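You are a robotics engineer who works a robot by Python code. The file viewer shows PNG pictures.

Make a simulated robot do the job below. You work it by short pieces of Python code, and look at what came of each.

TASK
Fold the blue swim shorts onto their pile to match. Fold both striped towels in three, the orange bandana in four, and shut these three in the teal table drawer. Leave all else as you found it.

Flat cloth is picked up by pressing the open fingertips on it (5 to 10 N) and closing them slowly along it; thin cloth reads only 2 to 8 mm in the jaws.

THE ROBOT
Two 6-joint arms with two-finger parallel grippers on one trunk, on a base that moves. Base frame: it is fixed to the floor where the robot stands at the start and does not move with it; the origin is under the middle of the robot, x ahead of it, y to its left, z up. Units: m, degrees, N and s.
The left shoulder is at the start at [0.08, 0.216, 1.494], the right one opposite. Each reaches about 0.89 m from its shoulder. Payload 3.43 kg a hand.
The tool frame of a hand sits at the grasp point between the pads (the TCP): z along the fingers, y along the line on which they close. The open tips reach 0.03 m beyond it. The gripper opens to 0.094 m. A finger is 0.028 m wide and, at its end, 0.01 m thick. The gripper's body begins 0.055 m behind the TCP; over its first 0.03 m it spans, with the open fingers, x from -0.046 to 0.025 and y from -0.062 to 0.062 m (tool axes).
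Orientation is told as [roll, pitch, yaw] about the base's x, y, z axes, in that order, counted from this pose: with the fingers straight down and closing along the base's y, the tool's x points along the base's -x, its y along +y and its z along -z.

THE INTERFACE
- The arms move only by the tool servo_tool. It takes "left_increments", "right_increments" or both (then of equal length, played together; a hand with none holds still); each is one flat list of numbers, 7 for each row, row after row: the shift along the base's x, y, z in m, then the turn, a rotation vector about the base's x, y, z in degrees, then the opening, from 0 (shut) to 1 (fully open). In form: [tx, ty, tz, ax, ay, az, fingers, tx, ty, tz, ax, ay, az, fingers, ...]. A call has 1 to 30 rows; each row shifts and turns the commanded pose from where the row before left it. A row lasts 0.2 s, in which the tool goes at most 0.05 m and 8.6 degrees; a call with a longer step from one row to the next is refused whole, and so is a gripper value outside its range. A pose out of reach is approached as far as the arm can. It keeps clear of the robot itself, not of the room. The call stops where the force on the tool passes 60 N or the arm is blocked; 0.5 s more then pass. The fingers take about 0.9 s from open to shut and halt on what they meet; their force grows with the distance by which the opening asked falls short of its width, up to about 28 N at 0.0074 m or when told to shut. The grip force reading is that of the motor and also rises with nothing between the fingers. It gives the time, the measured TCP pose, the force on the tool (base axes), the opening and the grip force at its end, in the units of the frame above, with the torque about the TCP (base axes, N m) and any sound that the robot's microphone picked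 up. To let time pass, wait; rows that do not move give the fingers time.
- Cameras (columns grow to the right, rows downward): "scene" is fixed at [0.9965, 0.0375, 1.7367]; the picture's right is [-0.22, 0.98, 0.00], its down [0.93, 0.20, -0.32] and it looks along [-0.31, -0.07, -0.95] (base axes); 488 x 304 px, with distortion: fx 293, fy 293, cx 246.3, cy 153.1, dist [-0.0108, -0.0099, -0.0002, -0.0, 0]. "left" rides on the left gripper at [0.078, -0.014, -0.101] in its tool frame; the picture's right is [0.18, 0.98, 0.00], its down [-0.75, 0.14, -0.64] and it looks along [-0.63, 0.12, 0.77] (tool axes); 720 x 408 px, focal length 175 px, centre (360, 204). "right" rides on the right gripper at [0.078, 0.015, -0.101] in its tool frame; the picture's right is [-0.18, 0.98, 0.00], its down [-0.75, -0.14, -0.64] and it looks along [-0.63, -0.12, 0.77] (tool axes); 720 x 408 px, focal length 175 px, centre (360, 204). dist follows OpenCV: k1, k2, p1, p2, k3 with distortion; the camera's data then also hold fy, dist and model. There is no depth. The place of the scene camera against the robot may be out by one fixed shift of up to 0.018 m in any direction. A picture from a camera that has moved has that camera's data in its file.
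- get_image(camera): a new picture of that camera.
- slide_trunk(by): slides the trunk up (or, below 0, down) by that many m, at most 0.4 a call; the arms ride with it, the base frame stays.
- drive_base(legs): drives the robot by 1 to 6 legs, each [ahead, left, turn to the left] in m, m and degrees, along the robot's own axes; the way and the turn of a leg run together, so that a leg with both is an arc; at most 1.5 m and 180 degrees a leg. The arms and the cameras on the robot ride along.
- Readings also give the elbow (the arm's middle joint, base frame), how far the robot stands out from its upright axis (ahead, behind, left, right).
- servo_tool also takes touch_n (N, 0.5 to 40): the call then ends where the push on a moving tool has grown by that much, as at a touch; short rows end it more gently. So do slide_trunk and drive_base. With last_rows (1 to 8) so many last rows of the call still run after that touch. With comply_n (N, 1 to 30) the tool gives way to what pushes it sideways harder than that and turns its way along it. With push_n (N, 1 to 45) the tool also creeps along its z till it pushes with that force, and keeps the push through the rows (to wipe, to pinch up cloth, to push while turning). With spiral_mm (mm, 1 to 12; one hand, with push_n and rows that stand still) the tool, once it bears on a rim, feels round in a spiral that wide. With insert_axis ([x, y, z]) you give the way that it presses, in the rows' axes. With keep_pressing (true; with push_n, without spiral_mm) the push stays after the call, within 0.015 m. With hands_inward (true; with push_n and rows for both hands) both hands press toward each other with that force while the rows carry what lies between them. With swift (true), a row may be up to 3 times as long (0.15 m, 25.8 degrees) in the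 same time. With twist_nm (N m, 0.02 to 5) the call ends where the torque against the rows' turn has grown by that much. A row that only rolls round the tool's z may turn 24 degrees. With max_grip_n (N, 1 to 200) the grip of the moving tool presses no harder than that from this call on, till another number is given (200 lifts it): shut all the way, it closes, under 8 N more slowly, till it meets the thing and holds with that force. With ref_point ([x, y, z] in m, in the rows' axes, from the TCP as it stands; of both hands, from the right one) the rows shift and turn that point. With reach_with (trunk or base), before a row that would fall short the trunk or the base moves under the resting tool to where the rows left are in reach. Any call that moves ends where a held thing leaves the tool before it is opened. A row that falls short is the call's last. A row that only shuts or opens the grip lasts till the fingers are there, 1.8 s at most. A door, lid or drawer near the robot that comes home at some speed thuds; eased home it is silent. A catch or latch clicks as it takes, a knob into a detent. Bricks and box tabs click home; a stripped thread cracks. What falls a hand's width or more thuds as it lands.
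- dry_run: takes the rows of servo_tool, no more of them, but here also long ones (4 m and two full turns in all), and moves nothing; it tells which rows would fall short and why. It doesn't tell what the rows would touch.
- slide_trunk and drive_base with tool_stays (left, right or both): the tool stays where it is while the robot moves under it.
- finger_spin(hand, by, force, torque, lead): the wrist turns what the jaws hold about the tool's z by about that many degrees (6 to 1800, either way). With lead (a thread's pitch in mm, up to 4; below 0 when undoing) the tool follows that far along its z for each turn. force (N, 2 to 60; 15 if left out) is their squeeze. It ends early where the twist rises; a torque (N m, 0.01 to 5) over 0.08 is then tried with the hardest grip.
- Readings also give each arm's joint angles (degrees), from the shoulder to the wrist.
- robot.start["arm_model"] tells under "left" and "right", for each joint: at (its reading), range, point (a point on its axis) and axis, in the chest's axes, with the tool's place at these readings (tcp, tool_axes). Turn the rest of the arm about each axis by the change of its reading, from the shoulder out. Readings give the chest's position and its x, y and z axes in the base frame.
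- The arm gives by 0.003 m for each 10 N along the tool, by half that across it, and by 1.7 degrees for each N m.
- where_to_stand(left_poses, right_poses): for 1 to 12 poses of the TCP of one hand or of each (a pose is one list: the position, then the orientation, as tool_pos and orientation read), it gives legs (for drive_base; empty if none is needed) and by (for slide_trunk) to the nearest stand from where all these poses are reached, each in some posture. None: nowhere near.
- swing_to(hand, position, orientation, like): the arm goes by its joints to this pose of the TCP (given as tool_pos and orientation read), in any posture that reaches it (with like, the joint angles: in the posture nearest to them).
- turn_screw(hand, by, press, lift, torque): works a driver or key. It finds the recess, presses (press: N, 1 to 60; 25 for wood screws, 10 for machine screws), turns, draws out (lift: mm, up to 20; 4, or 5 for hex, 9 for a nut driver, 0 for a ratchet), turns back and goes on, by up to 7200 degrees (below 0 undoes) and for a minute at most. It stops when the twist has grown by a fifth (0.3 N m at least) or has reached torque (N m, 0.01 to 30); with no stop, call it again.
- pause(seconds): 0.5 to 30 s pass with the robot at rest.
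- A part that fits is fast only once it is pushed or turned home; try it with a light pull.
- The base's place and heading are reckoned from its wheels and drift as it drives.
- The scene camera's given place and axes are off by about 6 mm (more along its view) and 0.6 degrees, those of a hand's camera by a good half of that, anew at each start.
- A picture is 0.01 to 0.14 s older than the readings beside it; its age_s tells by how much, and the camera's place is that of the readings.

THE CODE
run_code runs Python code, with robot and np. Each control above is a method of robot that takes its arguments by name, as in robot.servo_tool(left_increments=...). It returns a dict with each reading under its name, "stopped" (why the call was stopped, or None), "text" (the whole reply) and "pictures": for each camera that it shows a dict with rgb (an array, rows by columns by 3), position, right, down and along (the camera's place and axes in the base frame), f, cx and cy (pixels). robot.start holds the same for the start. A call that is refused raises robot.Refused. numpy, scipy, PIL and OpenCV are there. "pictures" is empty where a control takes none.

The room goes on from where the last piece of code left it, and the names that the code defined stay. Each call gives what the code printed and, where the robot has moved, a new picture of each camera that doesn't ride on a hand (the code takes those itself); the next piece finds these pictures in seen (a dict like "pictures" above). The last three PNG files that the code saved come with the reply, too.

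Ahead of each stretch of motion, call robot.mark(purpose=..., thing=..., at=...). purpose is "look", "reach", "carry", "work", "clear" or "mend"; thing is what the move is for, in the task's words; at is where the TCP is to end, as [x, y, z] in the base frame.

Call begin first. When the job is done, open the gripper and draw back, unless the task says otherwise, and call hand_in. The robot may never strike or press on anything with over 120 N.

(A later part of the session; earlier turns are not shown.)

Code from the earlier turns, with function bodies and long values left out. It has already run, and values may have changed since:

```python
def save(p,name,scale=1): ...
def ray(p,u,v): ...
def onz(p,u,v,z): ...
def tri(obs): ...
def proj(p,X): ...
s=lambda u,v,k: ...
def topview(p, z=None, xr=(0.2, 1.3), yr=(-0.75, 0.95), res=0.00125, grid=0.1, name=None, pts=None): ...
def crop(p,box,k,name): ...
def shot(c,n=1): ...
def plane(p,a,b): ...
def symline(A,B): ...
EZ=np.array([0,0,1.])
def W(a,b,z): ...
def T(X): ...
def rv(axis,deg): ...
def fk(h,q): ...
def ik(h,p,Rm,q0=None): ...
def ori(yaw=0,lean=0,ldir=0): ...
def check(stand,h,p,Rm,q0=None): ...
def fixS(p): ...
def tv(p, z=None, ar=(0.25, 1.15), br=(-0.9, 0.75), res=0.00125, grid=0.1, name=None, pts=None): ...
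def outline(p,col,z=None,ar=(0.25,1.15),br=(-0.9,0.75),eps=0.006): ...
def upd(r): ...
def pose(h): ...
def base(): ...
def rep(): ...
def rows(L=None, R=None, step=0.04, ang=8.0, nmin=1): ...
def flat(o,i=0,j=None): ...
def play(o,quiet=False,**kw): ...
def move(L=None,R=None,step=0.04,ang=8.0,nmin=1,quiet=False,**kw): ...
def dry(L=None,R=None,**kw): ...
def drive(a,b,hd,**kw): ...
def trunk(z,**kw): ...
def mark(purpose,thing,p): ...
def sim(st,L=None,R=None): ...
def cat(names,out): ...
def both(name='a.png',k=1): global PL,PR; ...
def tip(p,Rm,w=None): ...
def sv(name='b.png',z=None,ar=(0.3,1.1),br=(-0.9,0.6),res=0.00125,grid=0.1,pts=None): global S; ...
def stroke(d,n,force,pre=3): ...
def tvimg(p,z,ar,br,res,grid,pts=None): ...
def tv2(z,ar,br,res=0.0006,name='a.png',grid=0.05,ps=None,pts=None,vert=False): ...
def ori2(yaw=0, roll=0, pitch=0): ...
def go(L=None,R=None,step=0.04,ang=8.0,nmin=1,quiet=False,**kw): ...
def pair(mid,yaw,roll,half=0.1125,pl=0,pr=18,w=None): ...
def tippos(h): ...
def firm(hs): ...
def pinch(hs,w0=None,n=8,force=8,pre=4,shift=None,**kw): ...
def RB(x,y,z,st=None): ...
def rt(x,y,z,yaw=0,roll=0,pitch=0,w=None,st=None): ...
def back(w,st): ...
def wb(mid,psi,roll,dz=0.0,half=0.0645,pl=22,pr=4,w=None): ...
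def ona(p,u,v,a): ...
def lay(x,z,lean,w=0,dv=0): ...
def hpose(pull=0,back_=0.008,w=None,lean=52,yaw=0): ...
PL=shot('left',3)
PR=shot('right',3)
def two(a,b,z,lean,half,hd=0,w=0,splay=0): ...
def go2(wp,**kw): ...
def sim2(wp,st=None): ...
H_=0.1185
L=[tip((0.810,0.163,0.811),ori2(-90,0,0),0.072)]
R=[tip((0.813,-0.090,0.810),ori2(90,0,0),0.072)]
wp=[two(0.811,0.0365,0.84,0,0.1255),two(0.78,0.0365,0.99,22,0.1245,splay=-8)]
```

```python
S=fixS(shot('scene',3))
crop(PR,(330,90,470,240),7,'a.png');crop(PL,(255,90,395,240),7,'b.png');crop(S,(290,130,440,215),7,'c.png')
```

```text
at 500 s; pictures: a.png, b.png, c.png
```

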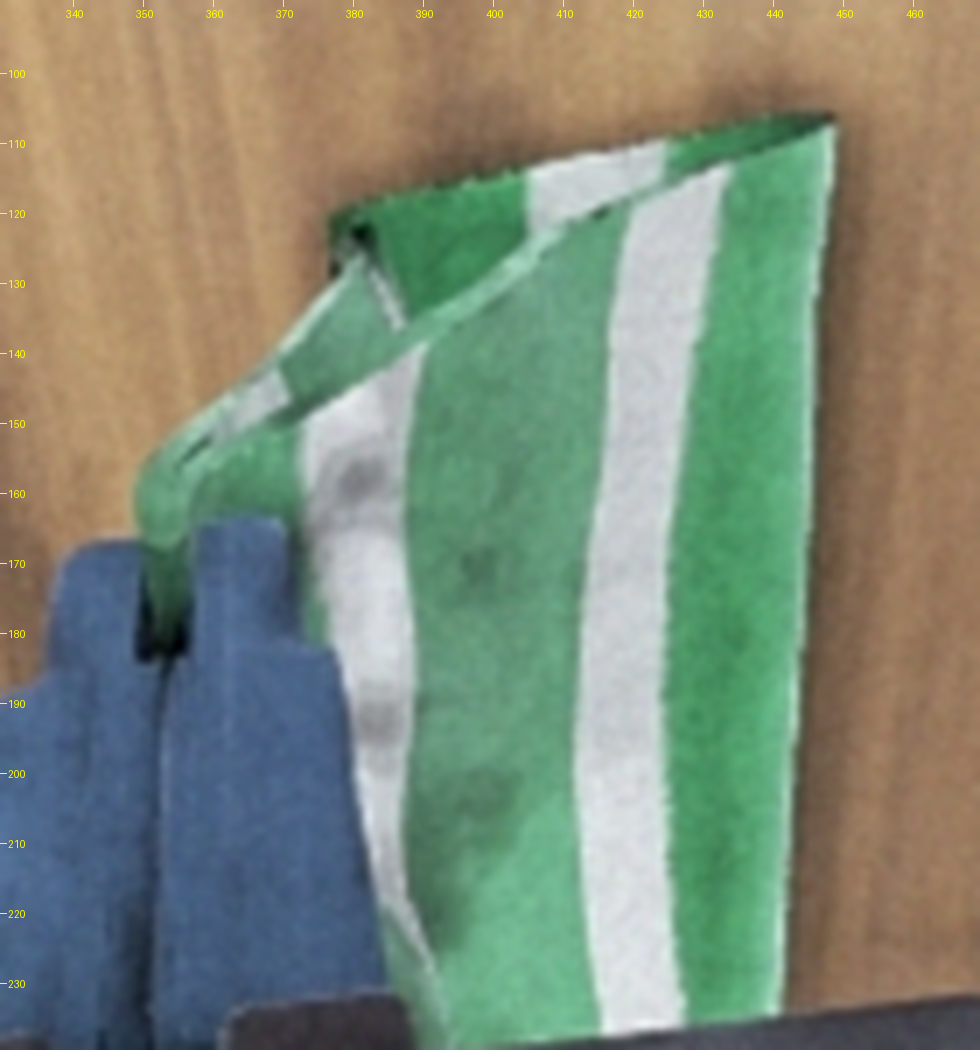

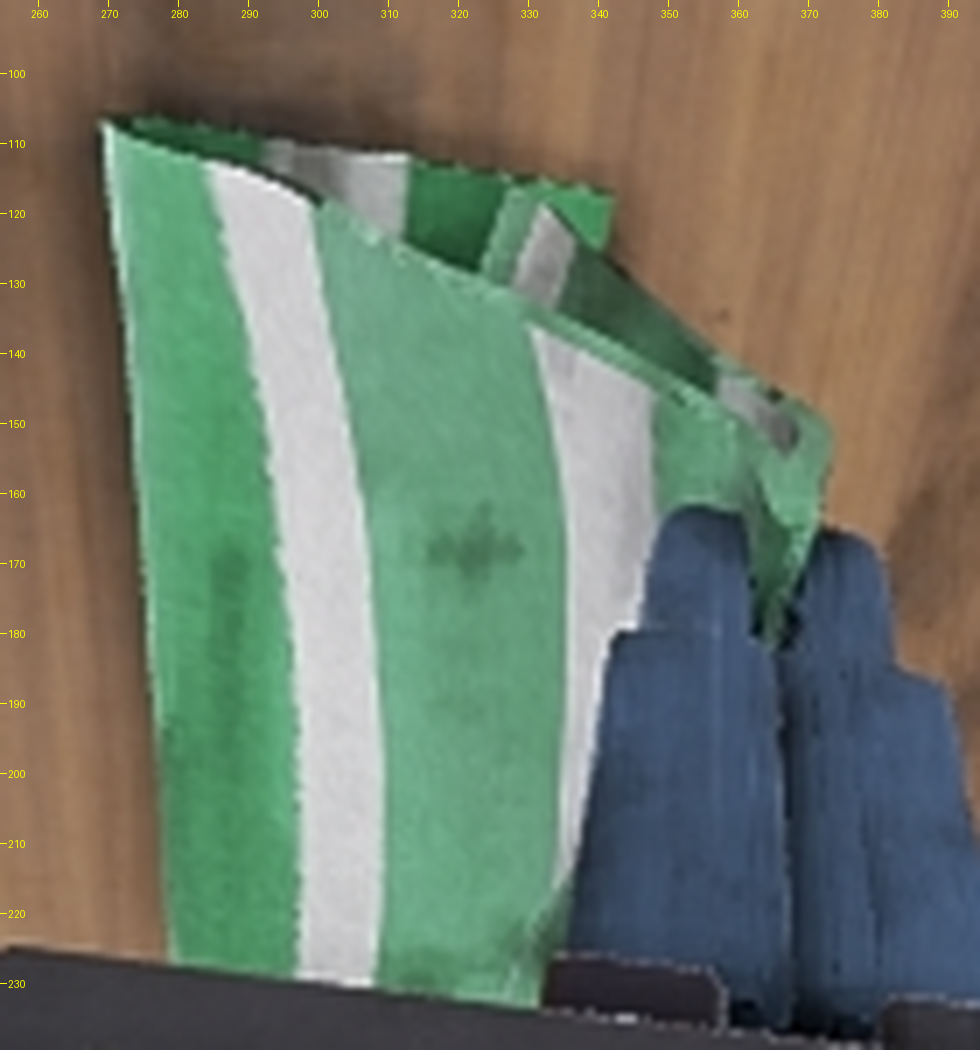

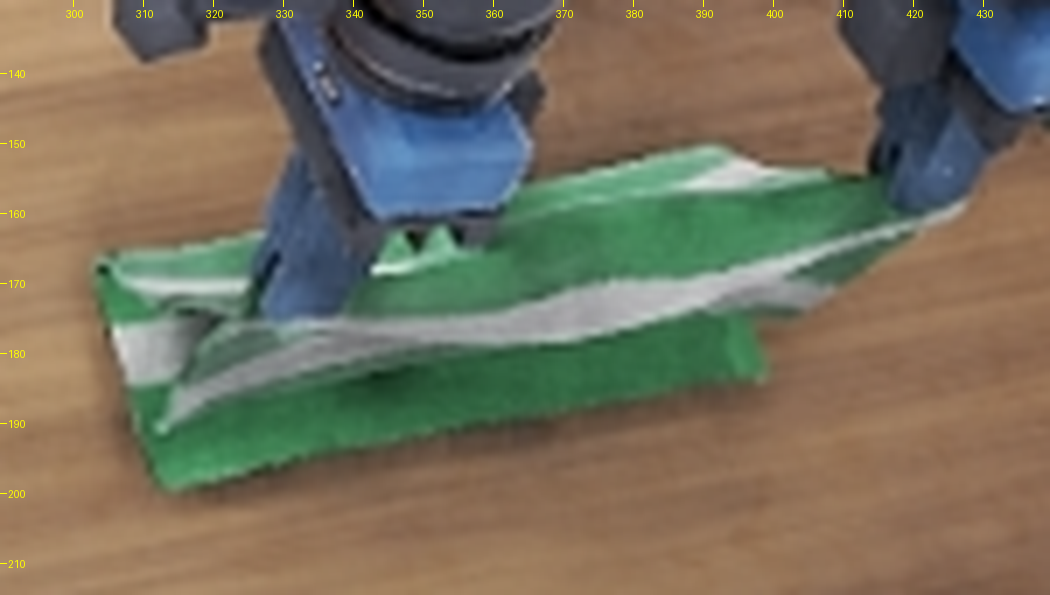

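```python
mark('carry','green striped towel',(0.30,-0.40,0.98))
H_=0.1245
wp=[two(0.75,0.0365,1.08,34,H_,splay=-8),two(0.76,0.0365,1.16,44,H_,splay=-8)]
sim2(wp)
go2(wp,step=0.03,quiet=True)
b0=base()
pts=[(-0.17,0.04),(-0.32,-0.16),(-0.305,-0.523)]
def legs(pts,hd=0):
    a,b,h,_=base(); out=[]
    for i,p in enumerate(pts):
        h1=p[2] if len(p)>2 else hd
        th=np.radians(h1-h); d=rv(EZ,-h)[:2,:2]@np.array([p[0]-a,p[1]-b])
        if abs(th)>1e-3: d=np.linalg.solve(np.array([[np.sin(th),-(1-np.cos(th))],[1-np.cos(th),np.sin(th)]])/th,d)
        out.append([float(d[0]),float(d[1]),float(h1-h)]); a,b,h=p[0],p[1],h1
    return out
def route(pts,hd=0,**kw):
    r=upd(robot.drive_base(legs=legs(pts,hd),**kw)); rep(); return r
route([(-0.30,0.0),(-0.305,-0.53)])
trunk(1.27)
both('h.png',1.5)
sv('s.png',0.735,(-0.1,0.6),(-0.9,-0.1),0.001,0.05)
```

```text
left [0.733 0.157 1.105] [ -22.   22.    0.  119.  -21. -111.  -78.] err 0.0 elbow [0.41 0.21 1.05]
left [0.739 0.157 1.181] [ -24.   27.    0.  125.  -25. -111.  -82.] err 0.0 elbow [0.43 0.2  1.06]
right [ 0.733 -0.084  1.105] [ -15.   20.    0.  123.  -17. -111.  -83.] err 0.0 elbow [ 0.41 -0.11  1.04]
right [ 0.739 -0.084  1.181] [ -16.   25.    0.  129.  -20. -112.  -86.] err 0.0 elbow [ 0.43 -0.1   1.06]
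t 508.5 stopped: None base [-0.297 -0.535  0.25   1.37 ]
  left [ 0.2695 -0.4435  1.1816] z [ 0.69  0.13 -0.71] y [ 0.72 -0.01  0.7 ] F [2.1 2.8 3.3] w 0.0043 g 27.7 q [ -24.   27.    0.  126.  -25. -111.  -82.]
  right [ 0.2684 -0.6843  1.1819] z [ 0.69 -0.14 -0.71] y [-0.72 -0.   -0.7 ] F [0.3 0.1 0.5] w 0.0043 g 28.3 q [ -16.   25.    0.  129.  -20. -112.  -86.]
  > stops so far: 1, the hardest at 60 N
t 510.3 stopped: None base [-0.297 -0.535  0.25   1.27 ]
  left [ 0.2698 -0.4426  1.0821] z [ 0.69  0.13 -0.71] y [ 0.72 -0.    0.7 ] F [1.8 3.3 2.7] w 0.0043 g 28.2 q [ -23.   27.    0.  126.  -25. -111.  -82.]
  right [ 0.2687 -0.6837  1.0821] z [ 0.69 -0.14 -0.71] y [-0.72 -0.   -0.7 ] F [0.6 1.6 2.8] w 0.0043 g 27.9 q [ -16.   25.    0.  129.  -20. -112.  -86.]
  > stops so far: 1, the hardest at 60 N
at 511 s; pictures: scene, h.png, s.png
```

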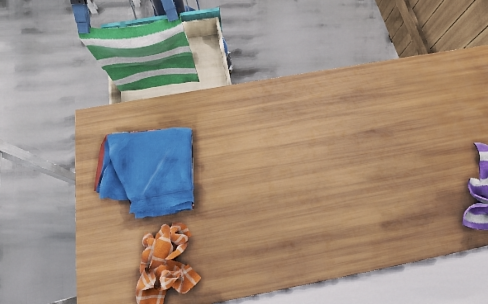

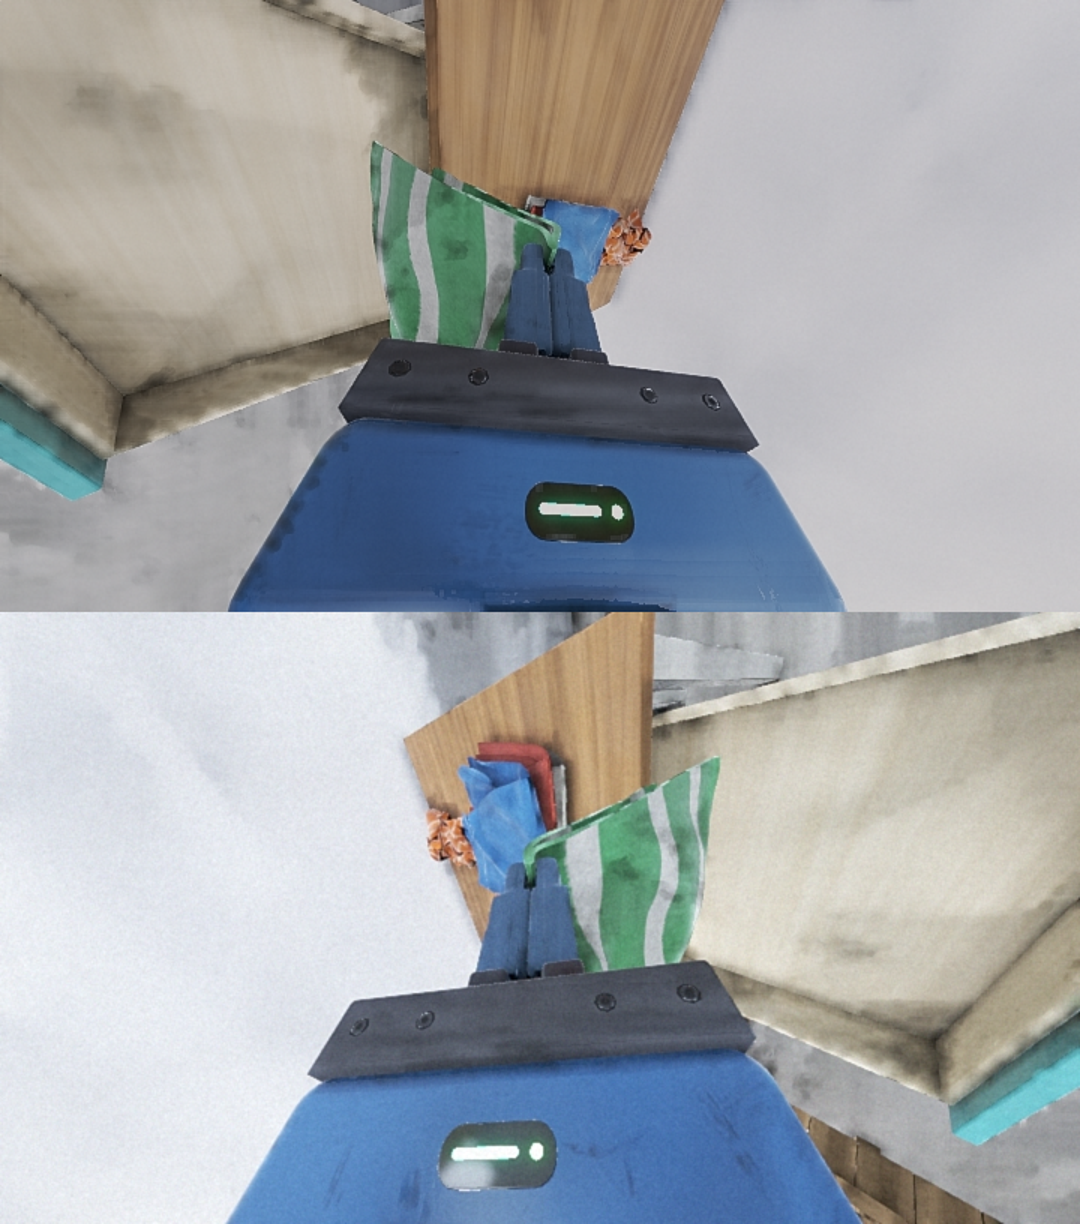

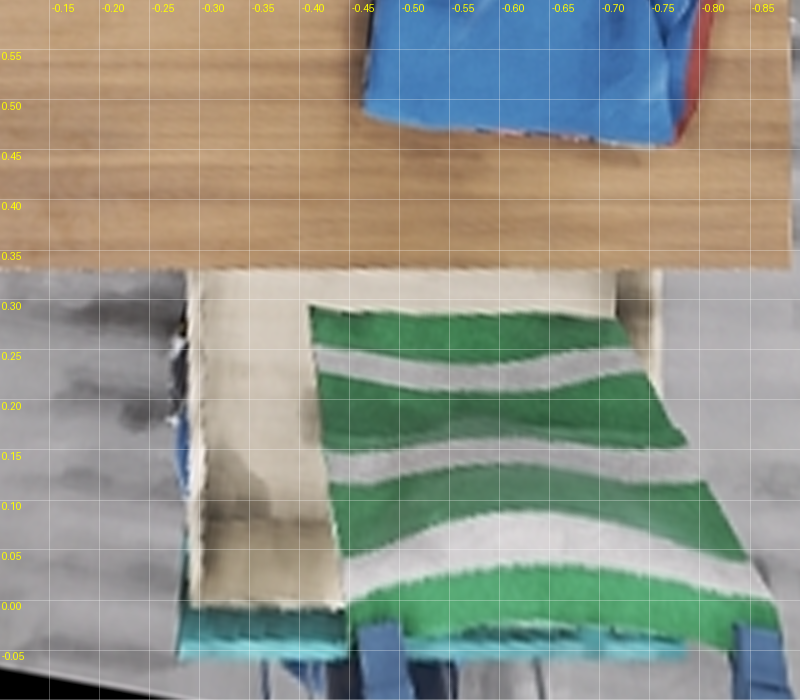

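```python
DRW=(PL,PR)
for z in (0.635,0.645,0.655): print('floor',z,T(onz(PL,82,263,z)).round(3),T(onz(PR,626,285,z)).round(3),T(onz(PL,258,213,z)).round(3),T(onz(PR,463,227,z)).round(3))
for z in (0.725,0.735,0.745): print('top',z,T(onz(PL,77,301,z)).round(3),T(onz(PR,629,323,z)).round(3),T(onz(PR,437,78,z)).round(3),T(onz(PR,719,12,z)).round(3),T(onz(PL,283,38,z)).round(3),T(onz(PL,175,0,z)).round(3))
print('edge',T(onz(PL,287,10,0.8)).round(3),T(onz(PL,293,110,0.8)).round(3),T(onz(PR,427,10,0.8)).round(3),T(onz(PR,426,110,0.8)).round(3))
print('front top',T(onz(PL,50,333,0.77)).round(3),T(onz(PR,652,354,0.77)).round(3))
print('hem',T(tri([(PL,249,94),(S,198,81)])[0]).round(3))
wp=[two(0.31,-0.525,0.965,27,H_,splay=-8),two(0.25,-0.525,0.925,22,H_,splay=-8),two(0.05,-0.525,0.79,10,H_,splay=-8),two(0.20,-0.525,0.662,-20,H_,splay=-8)]
sim2(wp)
```

```text
floor 0.635 [ 0.001 -0.758  0.635] [-0.003 -0.305  0.635] [ 0.326 -0.759  0.635] [ 0.32  -0.316  0.635]
floor 0.645 [ 0.005 -0.751  0.645] [ 0.001 -0.313  0.645] [ 0.323 -0.752  0.645] [ 0.317 -0.324  0.645]
floor 0.655 [ 0.008 -0.743  0.655] [ 0.004 -0.322  0.655] [ 0.321 -0.744  0.655] [ 0.315 -0.332  0.655]
top 0.725 [-0.    -0.768  0.725] [-0.005 -0.295  0.725] [ 0.386 -0.748  0.725] [ 0.108 -0.751  0.725] [ 0.389 -0.317  0.725] [ 0.243 -0.318  0.725]
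top 0.735 [ 0.004 -0.759  0.735] [-0.    -0.305  0.735] [ 0.381 -0.748  0.735] [ 0.109 -0.751  0.735] [ 0.384 -0.318  0.735] [ 0.241 -0.32   0.735]
top 0.745 [ 0.008 -0.749  0.745] [ 0.004 -0.316  0.745] [ 0.377 -0.748  0.745] [ 0.111 -0.751  0.745] [ 0.38  -0.32   0.745] [ 0.24  -0.321  0.745]
edge [ 0.361 -0.294  0.8  ] [ 0.367 -0.427  0.8  ] [ 0.37  -0.836  0.8  ] [ 0.369 -0.701  0.8  ]
front top [-0.021 -0.77   0.77 ] [-0.025 -0.294  0.77 ]
hem [ 0.307 -0.412  0.757]
left [ 0.297 -0.405  0.991] [ -15.   27.    0.  111.  -16. -112.  -82.] err 0.0 elbow [-0.03 -0.37  0.96]
left [ 0.239 -0.405  0.953] [ -17.   18.    0.  118.  -16. -115.  -81.] err 0.0033 elbow [-0.08 -0.36  0.94]
left [ 0.045 -0.405  0.819] [ -27.  -13.    0.  130.  -12. -111.  -68.] err 0.0 elbow [-0.26 -0.3   0.91]
left [ 0.21  -0.405  0.69 ] [ -13.   28.    0.   53.   -3. -102.  -79.] err 0.0 elbow [-0.02 -0.36  0.97]
right [ 0.297 -0.645  0.991] [ -17.   27.    0.  110.  -17. -113.  -80.] err 0.0 elbow [-0.03 -0.69  0.96]
right [ 0.239 -0.645  0.953] [ -19.   18.    0.  117.  -17. -115.  -79.] err 0.004 elbow [-0.08 -0.7   0.94]
right [ 0.045 -0.645  0.819] [ -30.  -12.    0.  129.  -13. -112.  -64.] err 0.0 elbow [-0.25 -0.77  0.91]
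right [ 0.21  -0.645  0.69 ] [ -15.   29.    0.   52.   -3. -102.  -76.] err 0.0 elbow [-0.02 -0.7   0.97]
at 511 s; pictures: none, as the robot has not moved
```

```python
mark('work','green striped towel',(0.05,-0.41,0.81))
BC=-0.534
wp=[two(0.25,BC,0.975,34,H_,splay=-8),two(0.243,BC,0.946,31,H_,splay=-8),two(0.195,BC,0.935,30,H_,splay=-8),two(0.15,BC,0.903,27,H_,splay=-8),two(0.055,BC,0.80,12,H_,splay=-8)]
go2(wp,step=0.022)
both('h.png',1.5)
sv('s.png',0.65,(-0.1,0.45),(-0.8,-0.25),0.0007,0.05)
tv2(0.65,(-0.02,0.36),(-0.76,-0.31),0.0007,'a.png')
```

```text
t 515.9 stopped: None base [-0.297 -0.535  0.25   1.27 ]
  left [ 0.0476 -0.4137  0.8285] z [ 0.2   0.14 -0.97] y [0.98 0.   0.2 ] F [1.9 1.6 2.1] w 0.0043 g 27.9 q [ -28.  -12.    0.  131.  -14. -112.  -66.]
  right [ 0.0481 -0.6539  0.8291] z [ 0.21 -0.14 -0.97] y [-0.98 -0.   -0.21] F [ 0.6 -0.   2.3] w 0.0043 g 28.4 q [ -30.  -12.    0.  131.  -14. -111.  -66.]
  > left joints allow a turn about the tool's z of: [100.0, -230.0]
  > right joints allow a turn about the tool's z of: [230.0, -100.0]
  > stops so far: 1, the hardest at 60 N
at 516 s; pictures: scene, h.png, s.png, a.png
```

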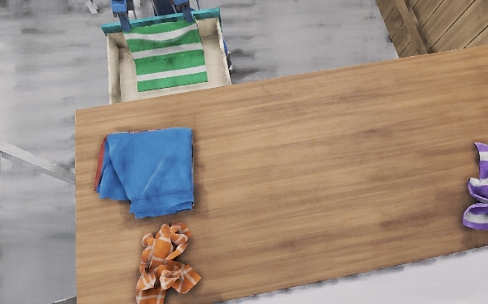

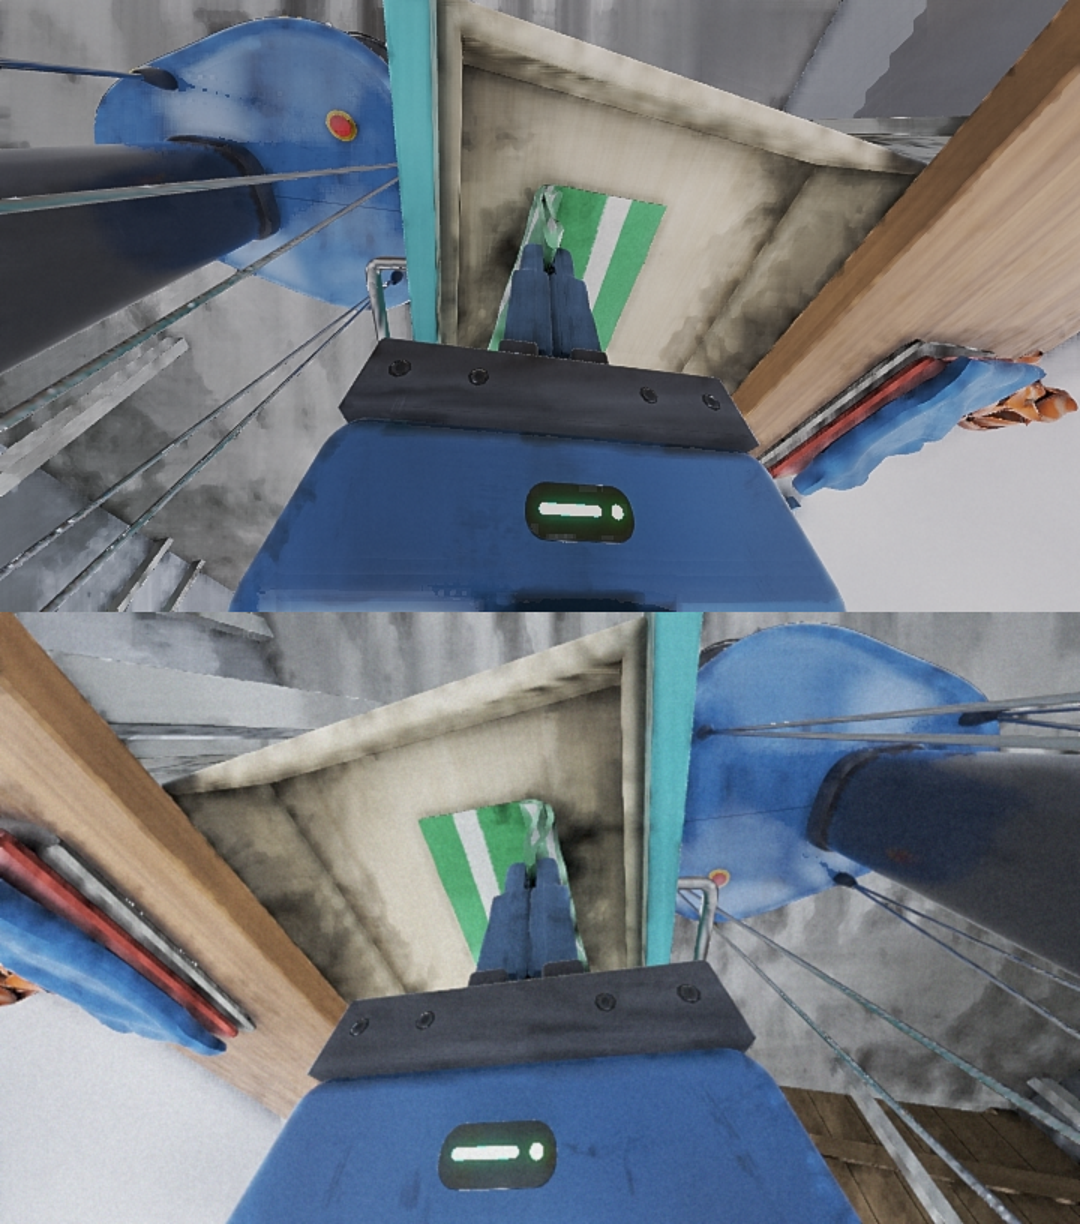

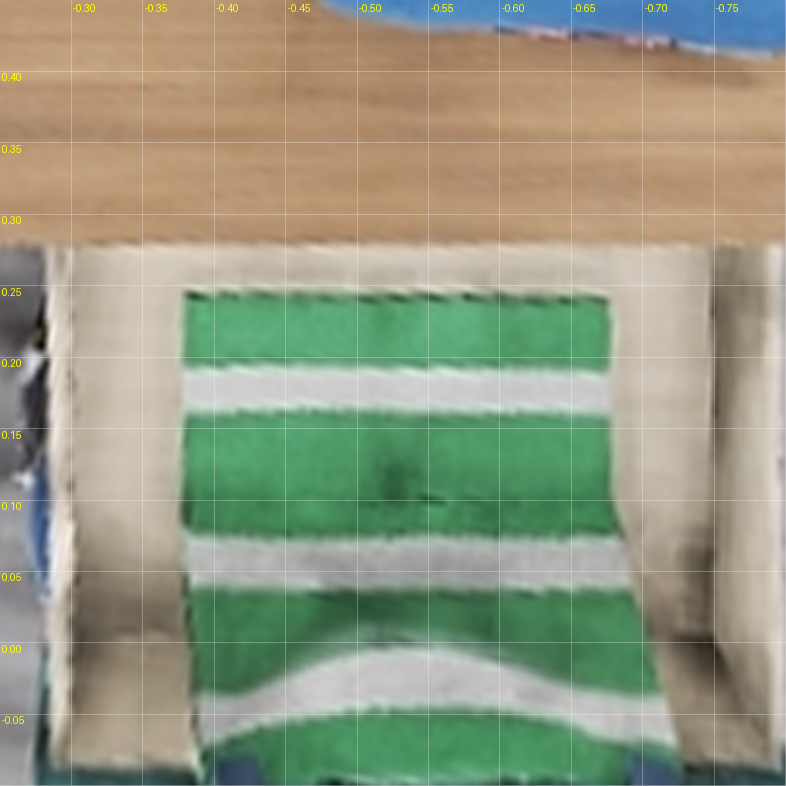

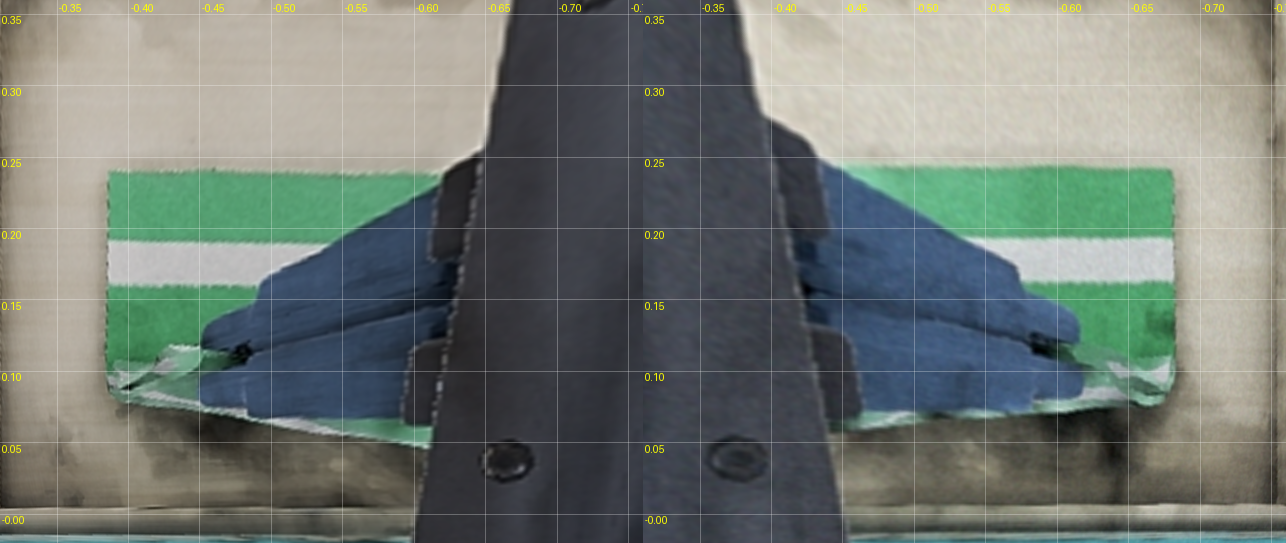

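```python
wp=[two(0.058,BC,0.778,8,H_,splay=-8),two(0.09,BC,0.768,4,H_,splay=-8),two(0.15,BC,0.738,-4,H_,splay=-8),two(0.195,BC,0.705,-12,H_,splay=-8)]
go2(wp,step=0.018,nmin=2)
both('h.png',1.5)
sv('s.png',0.655,(-0.1,0.45),(-0.8,-0.25),0.0007,0.05)
tv2(0.655,(-0.02,0.36),(-0.76,-0.31),0.0007,'a.png')
```

```text
t 519.4 stopped: None base [-0.297 -0.535  0.25   1.27 ]
  left [ 0.2011 -0.4136  0.734 ] z [-0.2   0.14 -0.97] y [ 0.98 -0.   -0.2 ] F [-0.7  0.8  0.8] w 0.0043 g 27.8 q [ -15.   20.    0.   75.   -5. -108.  -77.]
  right [ 0.2009 -0.6541  0.7342] z [-0.21 -0.14 -0.97] y [-0.98  0.    0.21] F [-0.3  0.4  1.6] w 0.0043 g 28.0 q [ -15.   20.    0.   75.   -5. -109.  -76.]
  > left joints allow a turn about the tool's z of: [90.0, -250.0]
  > right joints allow a turn about the tool's z of: [240.0, -90.0]
  > stops so far: 1, the hardest at 60 N
at 520 s; pictures: scene, h.png, s.png, a.png
```

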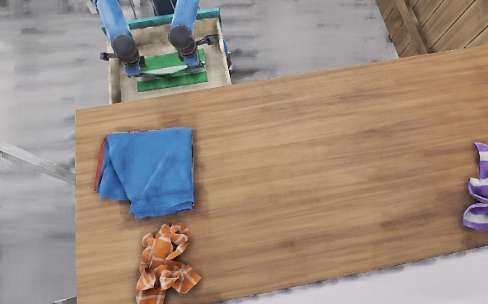

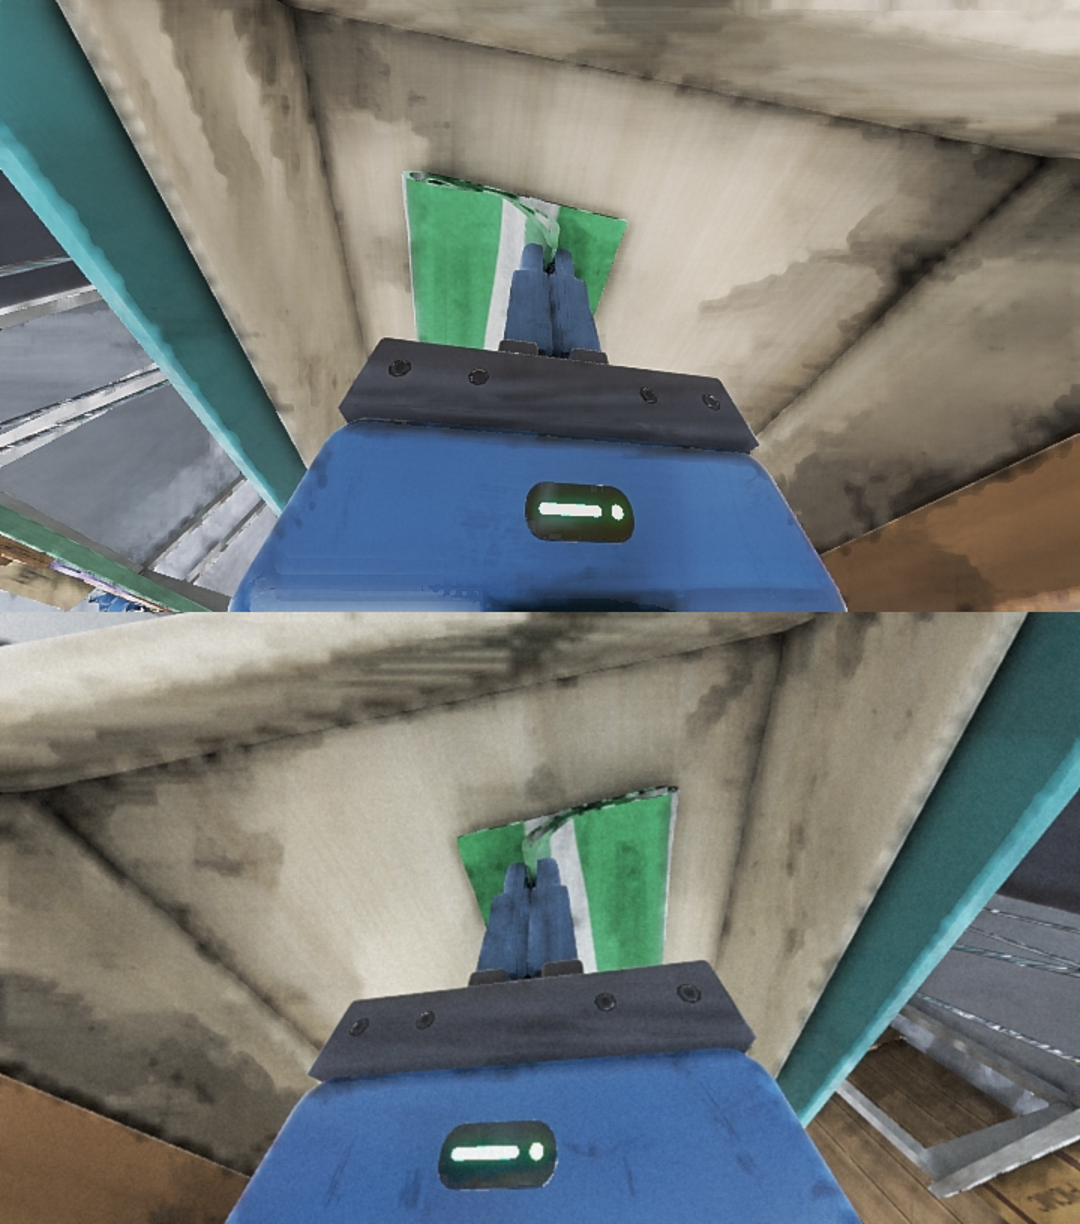

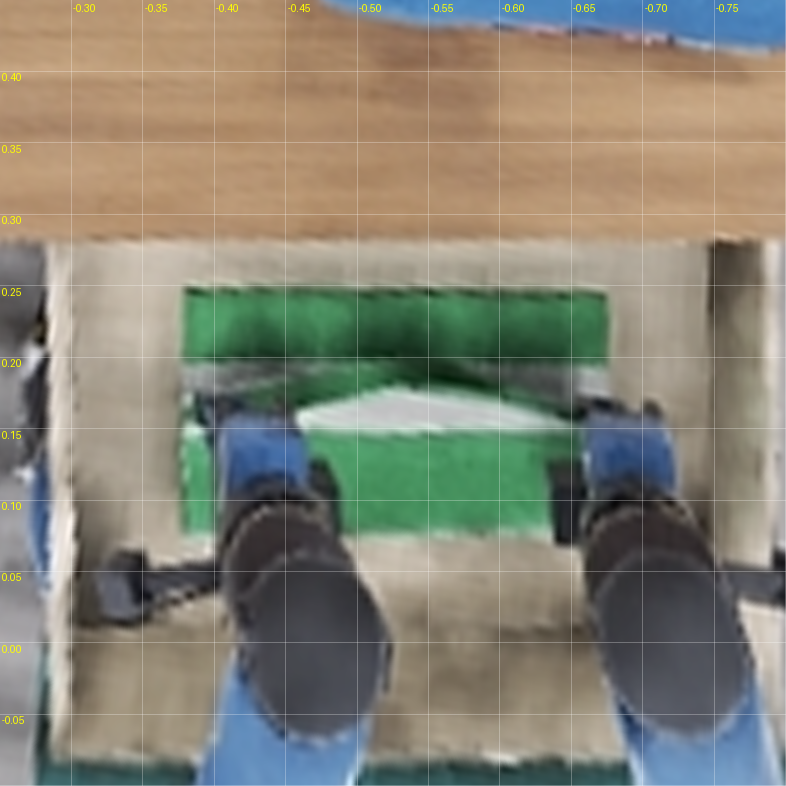

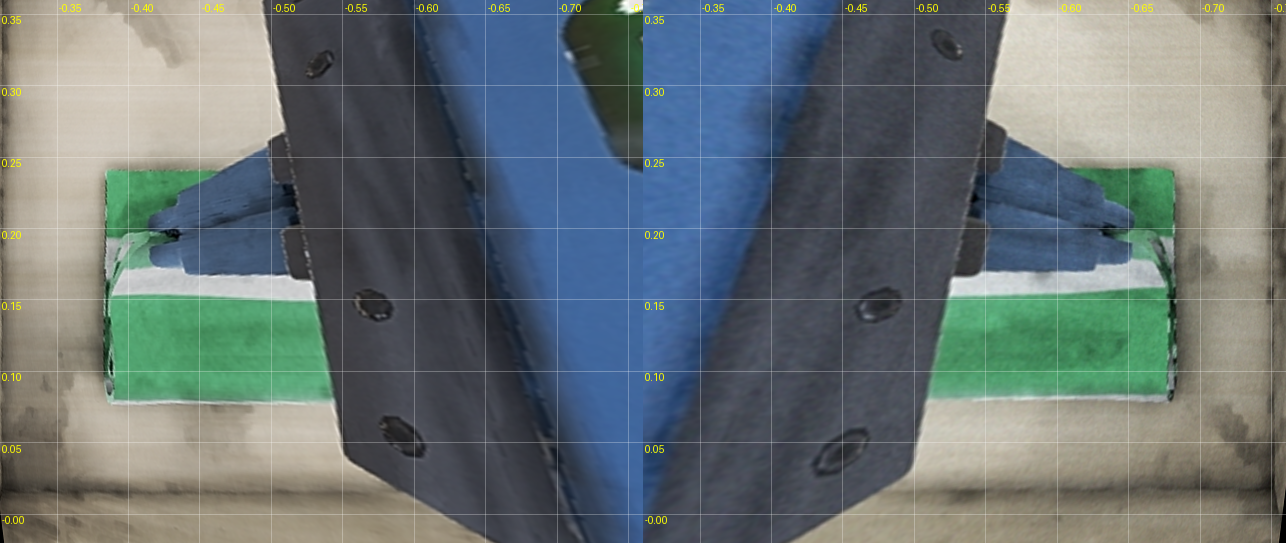

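```python
PL=shot('left',4);PR=shot('right',4)
crop(PL,(260,105,400,185),9,'a.png');crop(PR,(325,105,465,185),9,'b.png')
print(T(onz(PL,692,105,0.647)),T(onz(PR,30,123,0.647)))
```

```text
[ 0.4316 -0.3103  0.647 ] [ 0.439 -0.747  0.647]
at 520 s; pictures: a.png, b.png
```

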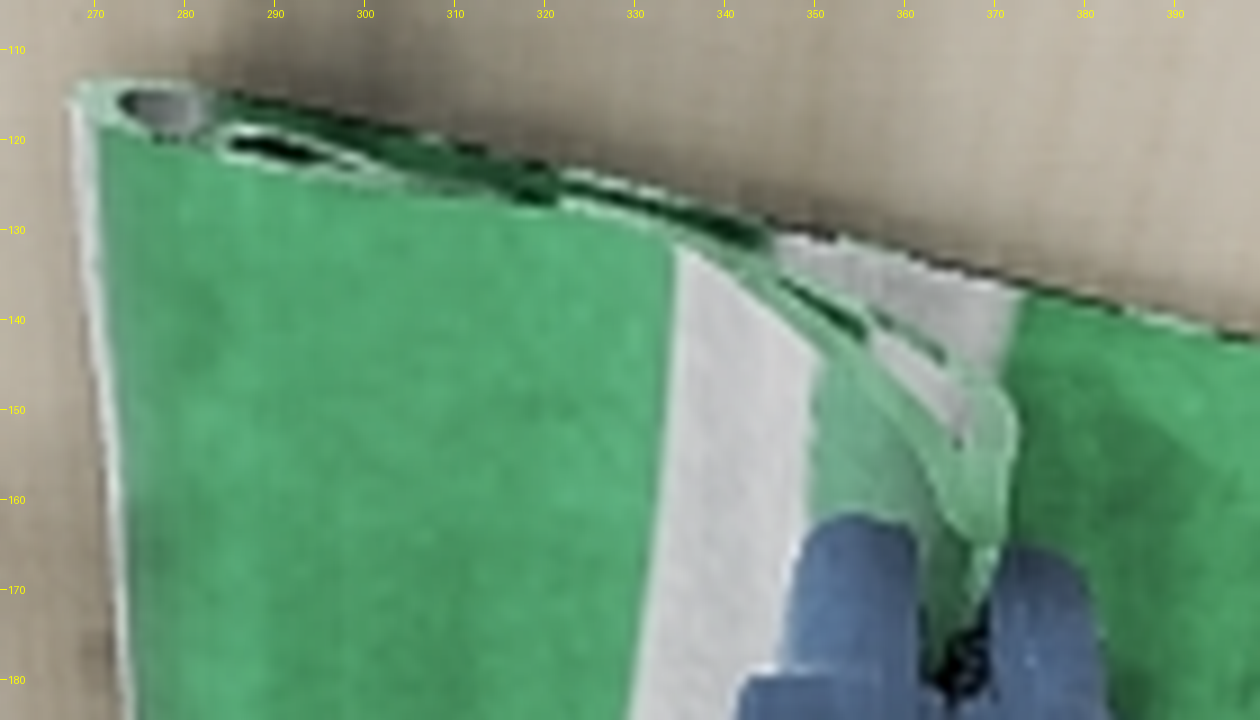

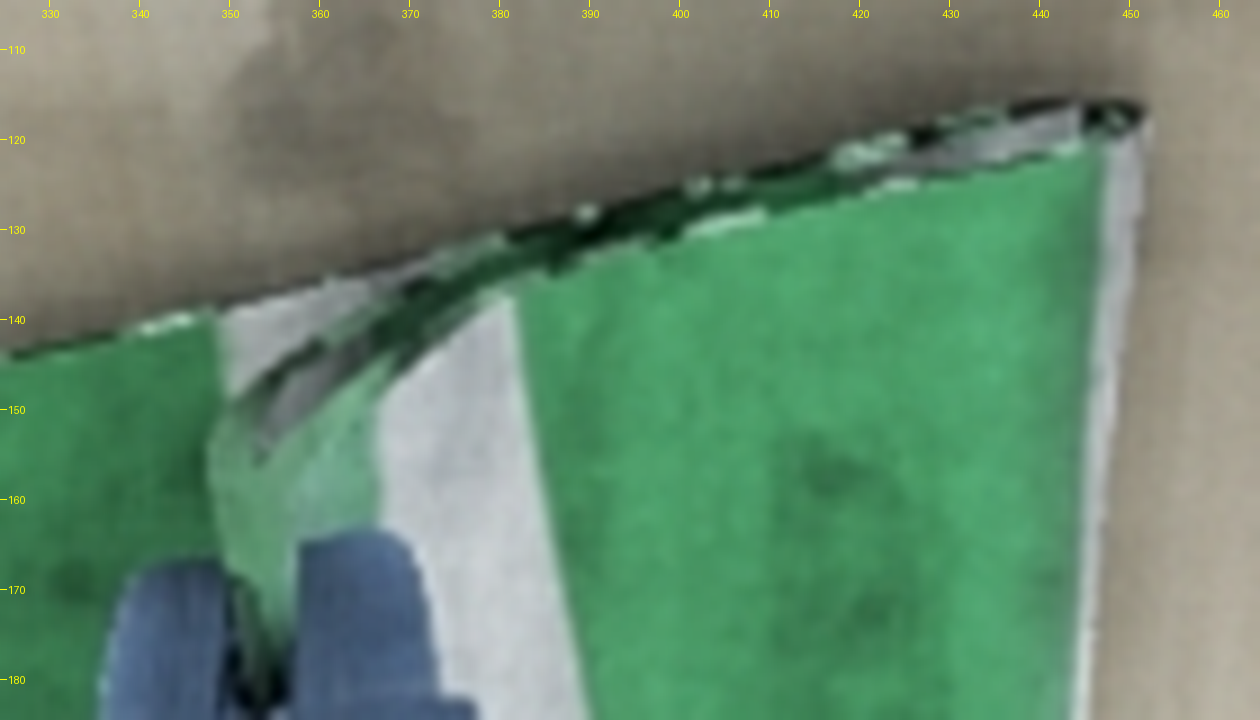

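```python
wp=[two(0.213,BC,0.69,-17,H_,splay=-8),two(0.226,BC,0.667,-20,H_,splay=-8)]
go2(wp,step=0.012,nmin=2,touch_n=12)
PL=shot('left',4);PR=shot('right',4)
crop(PL,(200,105,410,205),6,'a.png');crop(PR,(310,105,520,205),6,'b.png')
tv2(0.655,(-0.02,0.36),(-0.76,-0.31),0.0007,'c.png')
```

```text
t 522.1 stopped: None base [-0.297 -0.535  0.25   1.27 ]
  left [ 0.2373 -0.4137  0.6952] z [-0.34  0.14 -0.93] y [ 0.94  0.   -0.34] F [-1.7  0.9  3.2] w 0.0043 g 28.4 q [-13.  35.   0.  42.  -3. -98. -78.]
  right [ 0.2368 -0.6545  0.6946] z [-0.34 -0.14 -0.93] y [-0.94  0.    0.34] F [-1.6 -0.8  2.1] w 0.0043 g 28.4 q [-14.  35.   0.  42.  -4. -98. -78.]
  > left joints allow a turn about the tool's z of: [90.0, -250.0]
  > right joints allow a turn about the tool's z of: [250.0, -90.0]
  > stops so far: 1, the hardest at 60 N
at 522 s; pictures: scene, a.png, b.png, c.png
```

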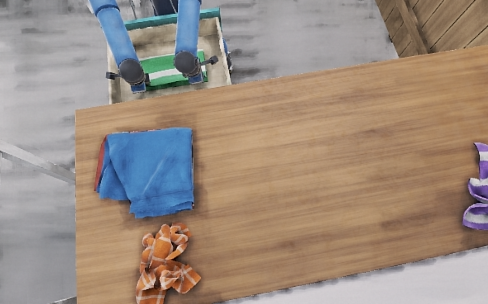

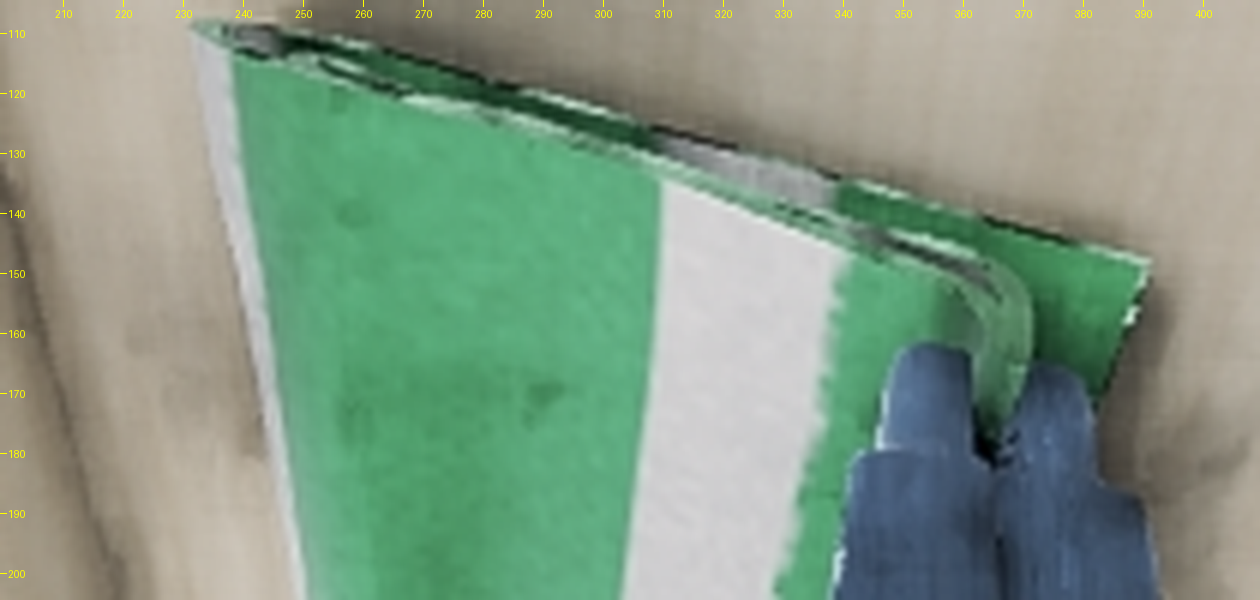

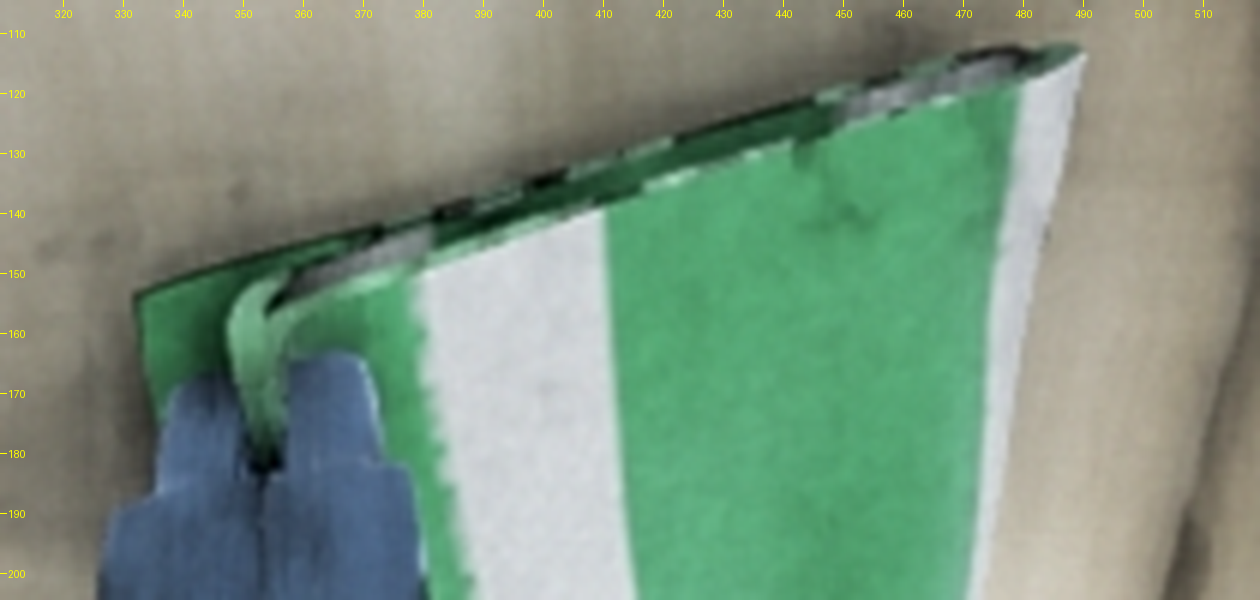

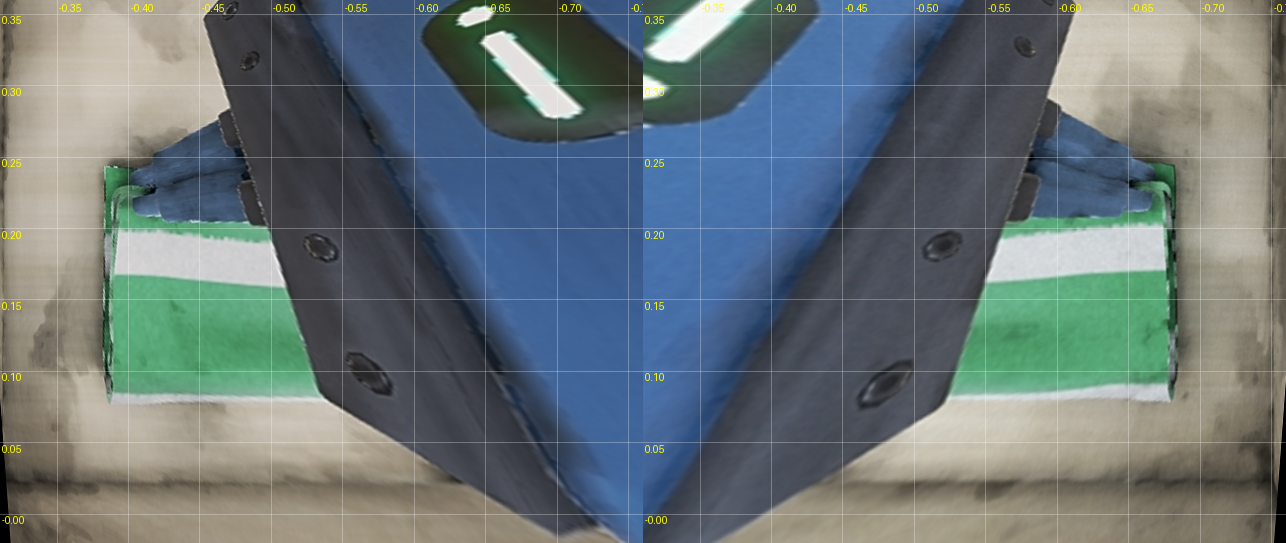

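```python
mark('clear','green striped towel',(0.2,-0.41,0.88))
wp=[two(0.243,BC,0.668,-15,H_,w=0.04,splay=-8),two(0.272,BC,0.668,-3,H_,w=0.045,splay=-8),two(0.268,BC,0.71,0,H_,w=0.05,splay=-8),two(0.19,BC,0.85,15,0.13,w=0.06,splay=-4)]
go2(wp,step=0.03,nmin=3)
both('h.png',1.5)
sv('s.png',0.655,(-0.1,0.45),(-0.8,-0.25),0.0007,0.05)
tv2(0.652,(-0.02,0.36),(-0.76,-0.31),0.0007,'a.png')
```

```text
t 525.6 stopped: None base [-0.297 -0.535  0.25   1.27 ]
  left [ 0.1811 -0.4061  0.8787] z [ 0.26  0.07 -0.96] y [ 0.97 -0.    0.26] F [0.9 1.  1.7] w 0.0583 g 0.0 q [ -16.    7.    0.  120.   -9. -113.  -78.]
  right [ 0.1821 -0.6624  0.8786] z [ 0.25 -0.06 -0.97] y [-0.97  0.   -0.25] F [0.1 0.3 1. ] w 0.0583 g 0.0 q [ -16.    8.    0.  119.   -8. -114.  -77.]
  > left joints allow a turn about the tool's z of: [90.0, -250.0]
  > right joints allow a turn about the tool's z of: [250.0, -90.0]
  > stops so far: 1, the hardest at 60 N
at 526 s; pictures: scene, h.png, s.png, a.png
```

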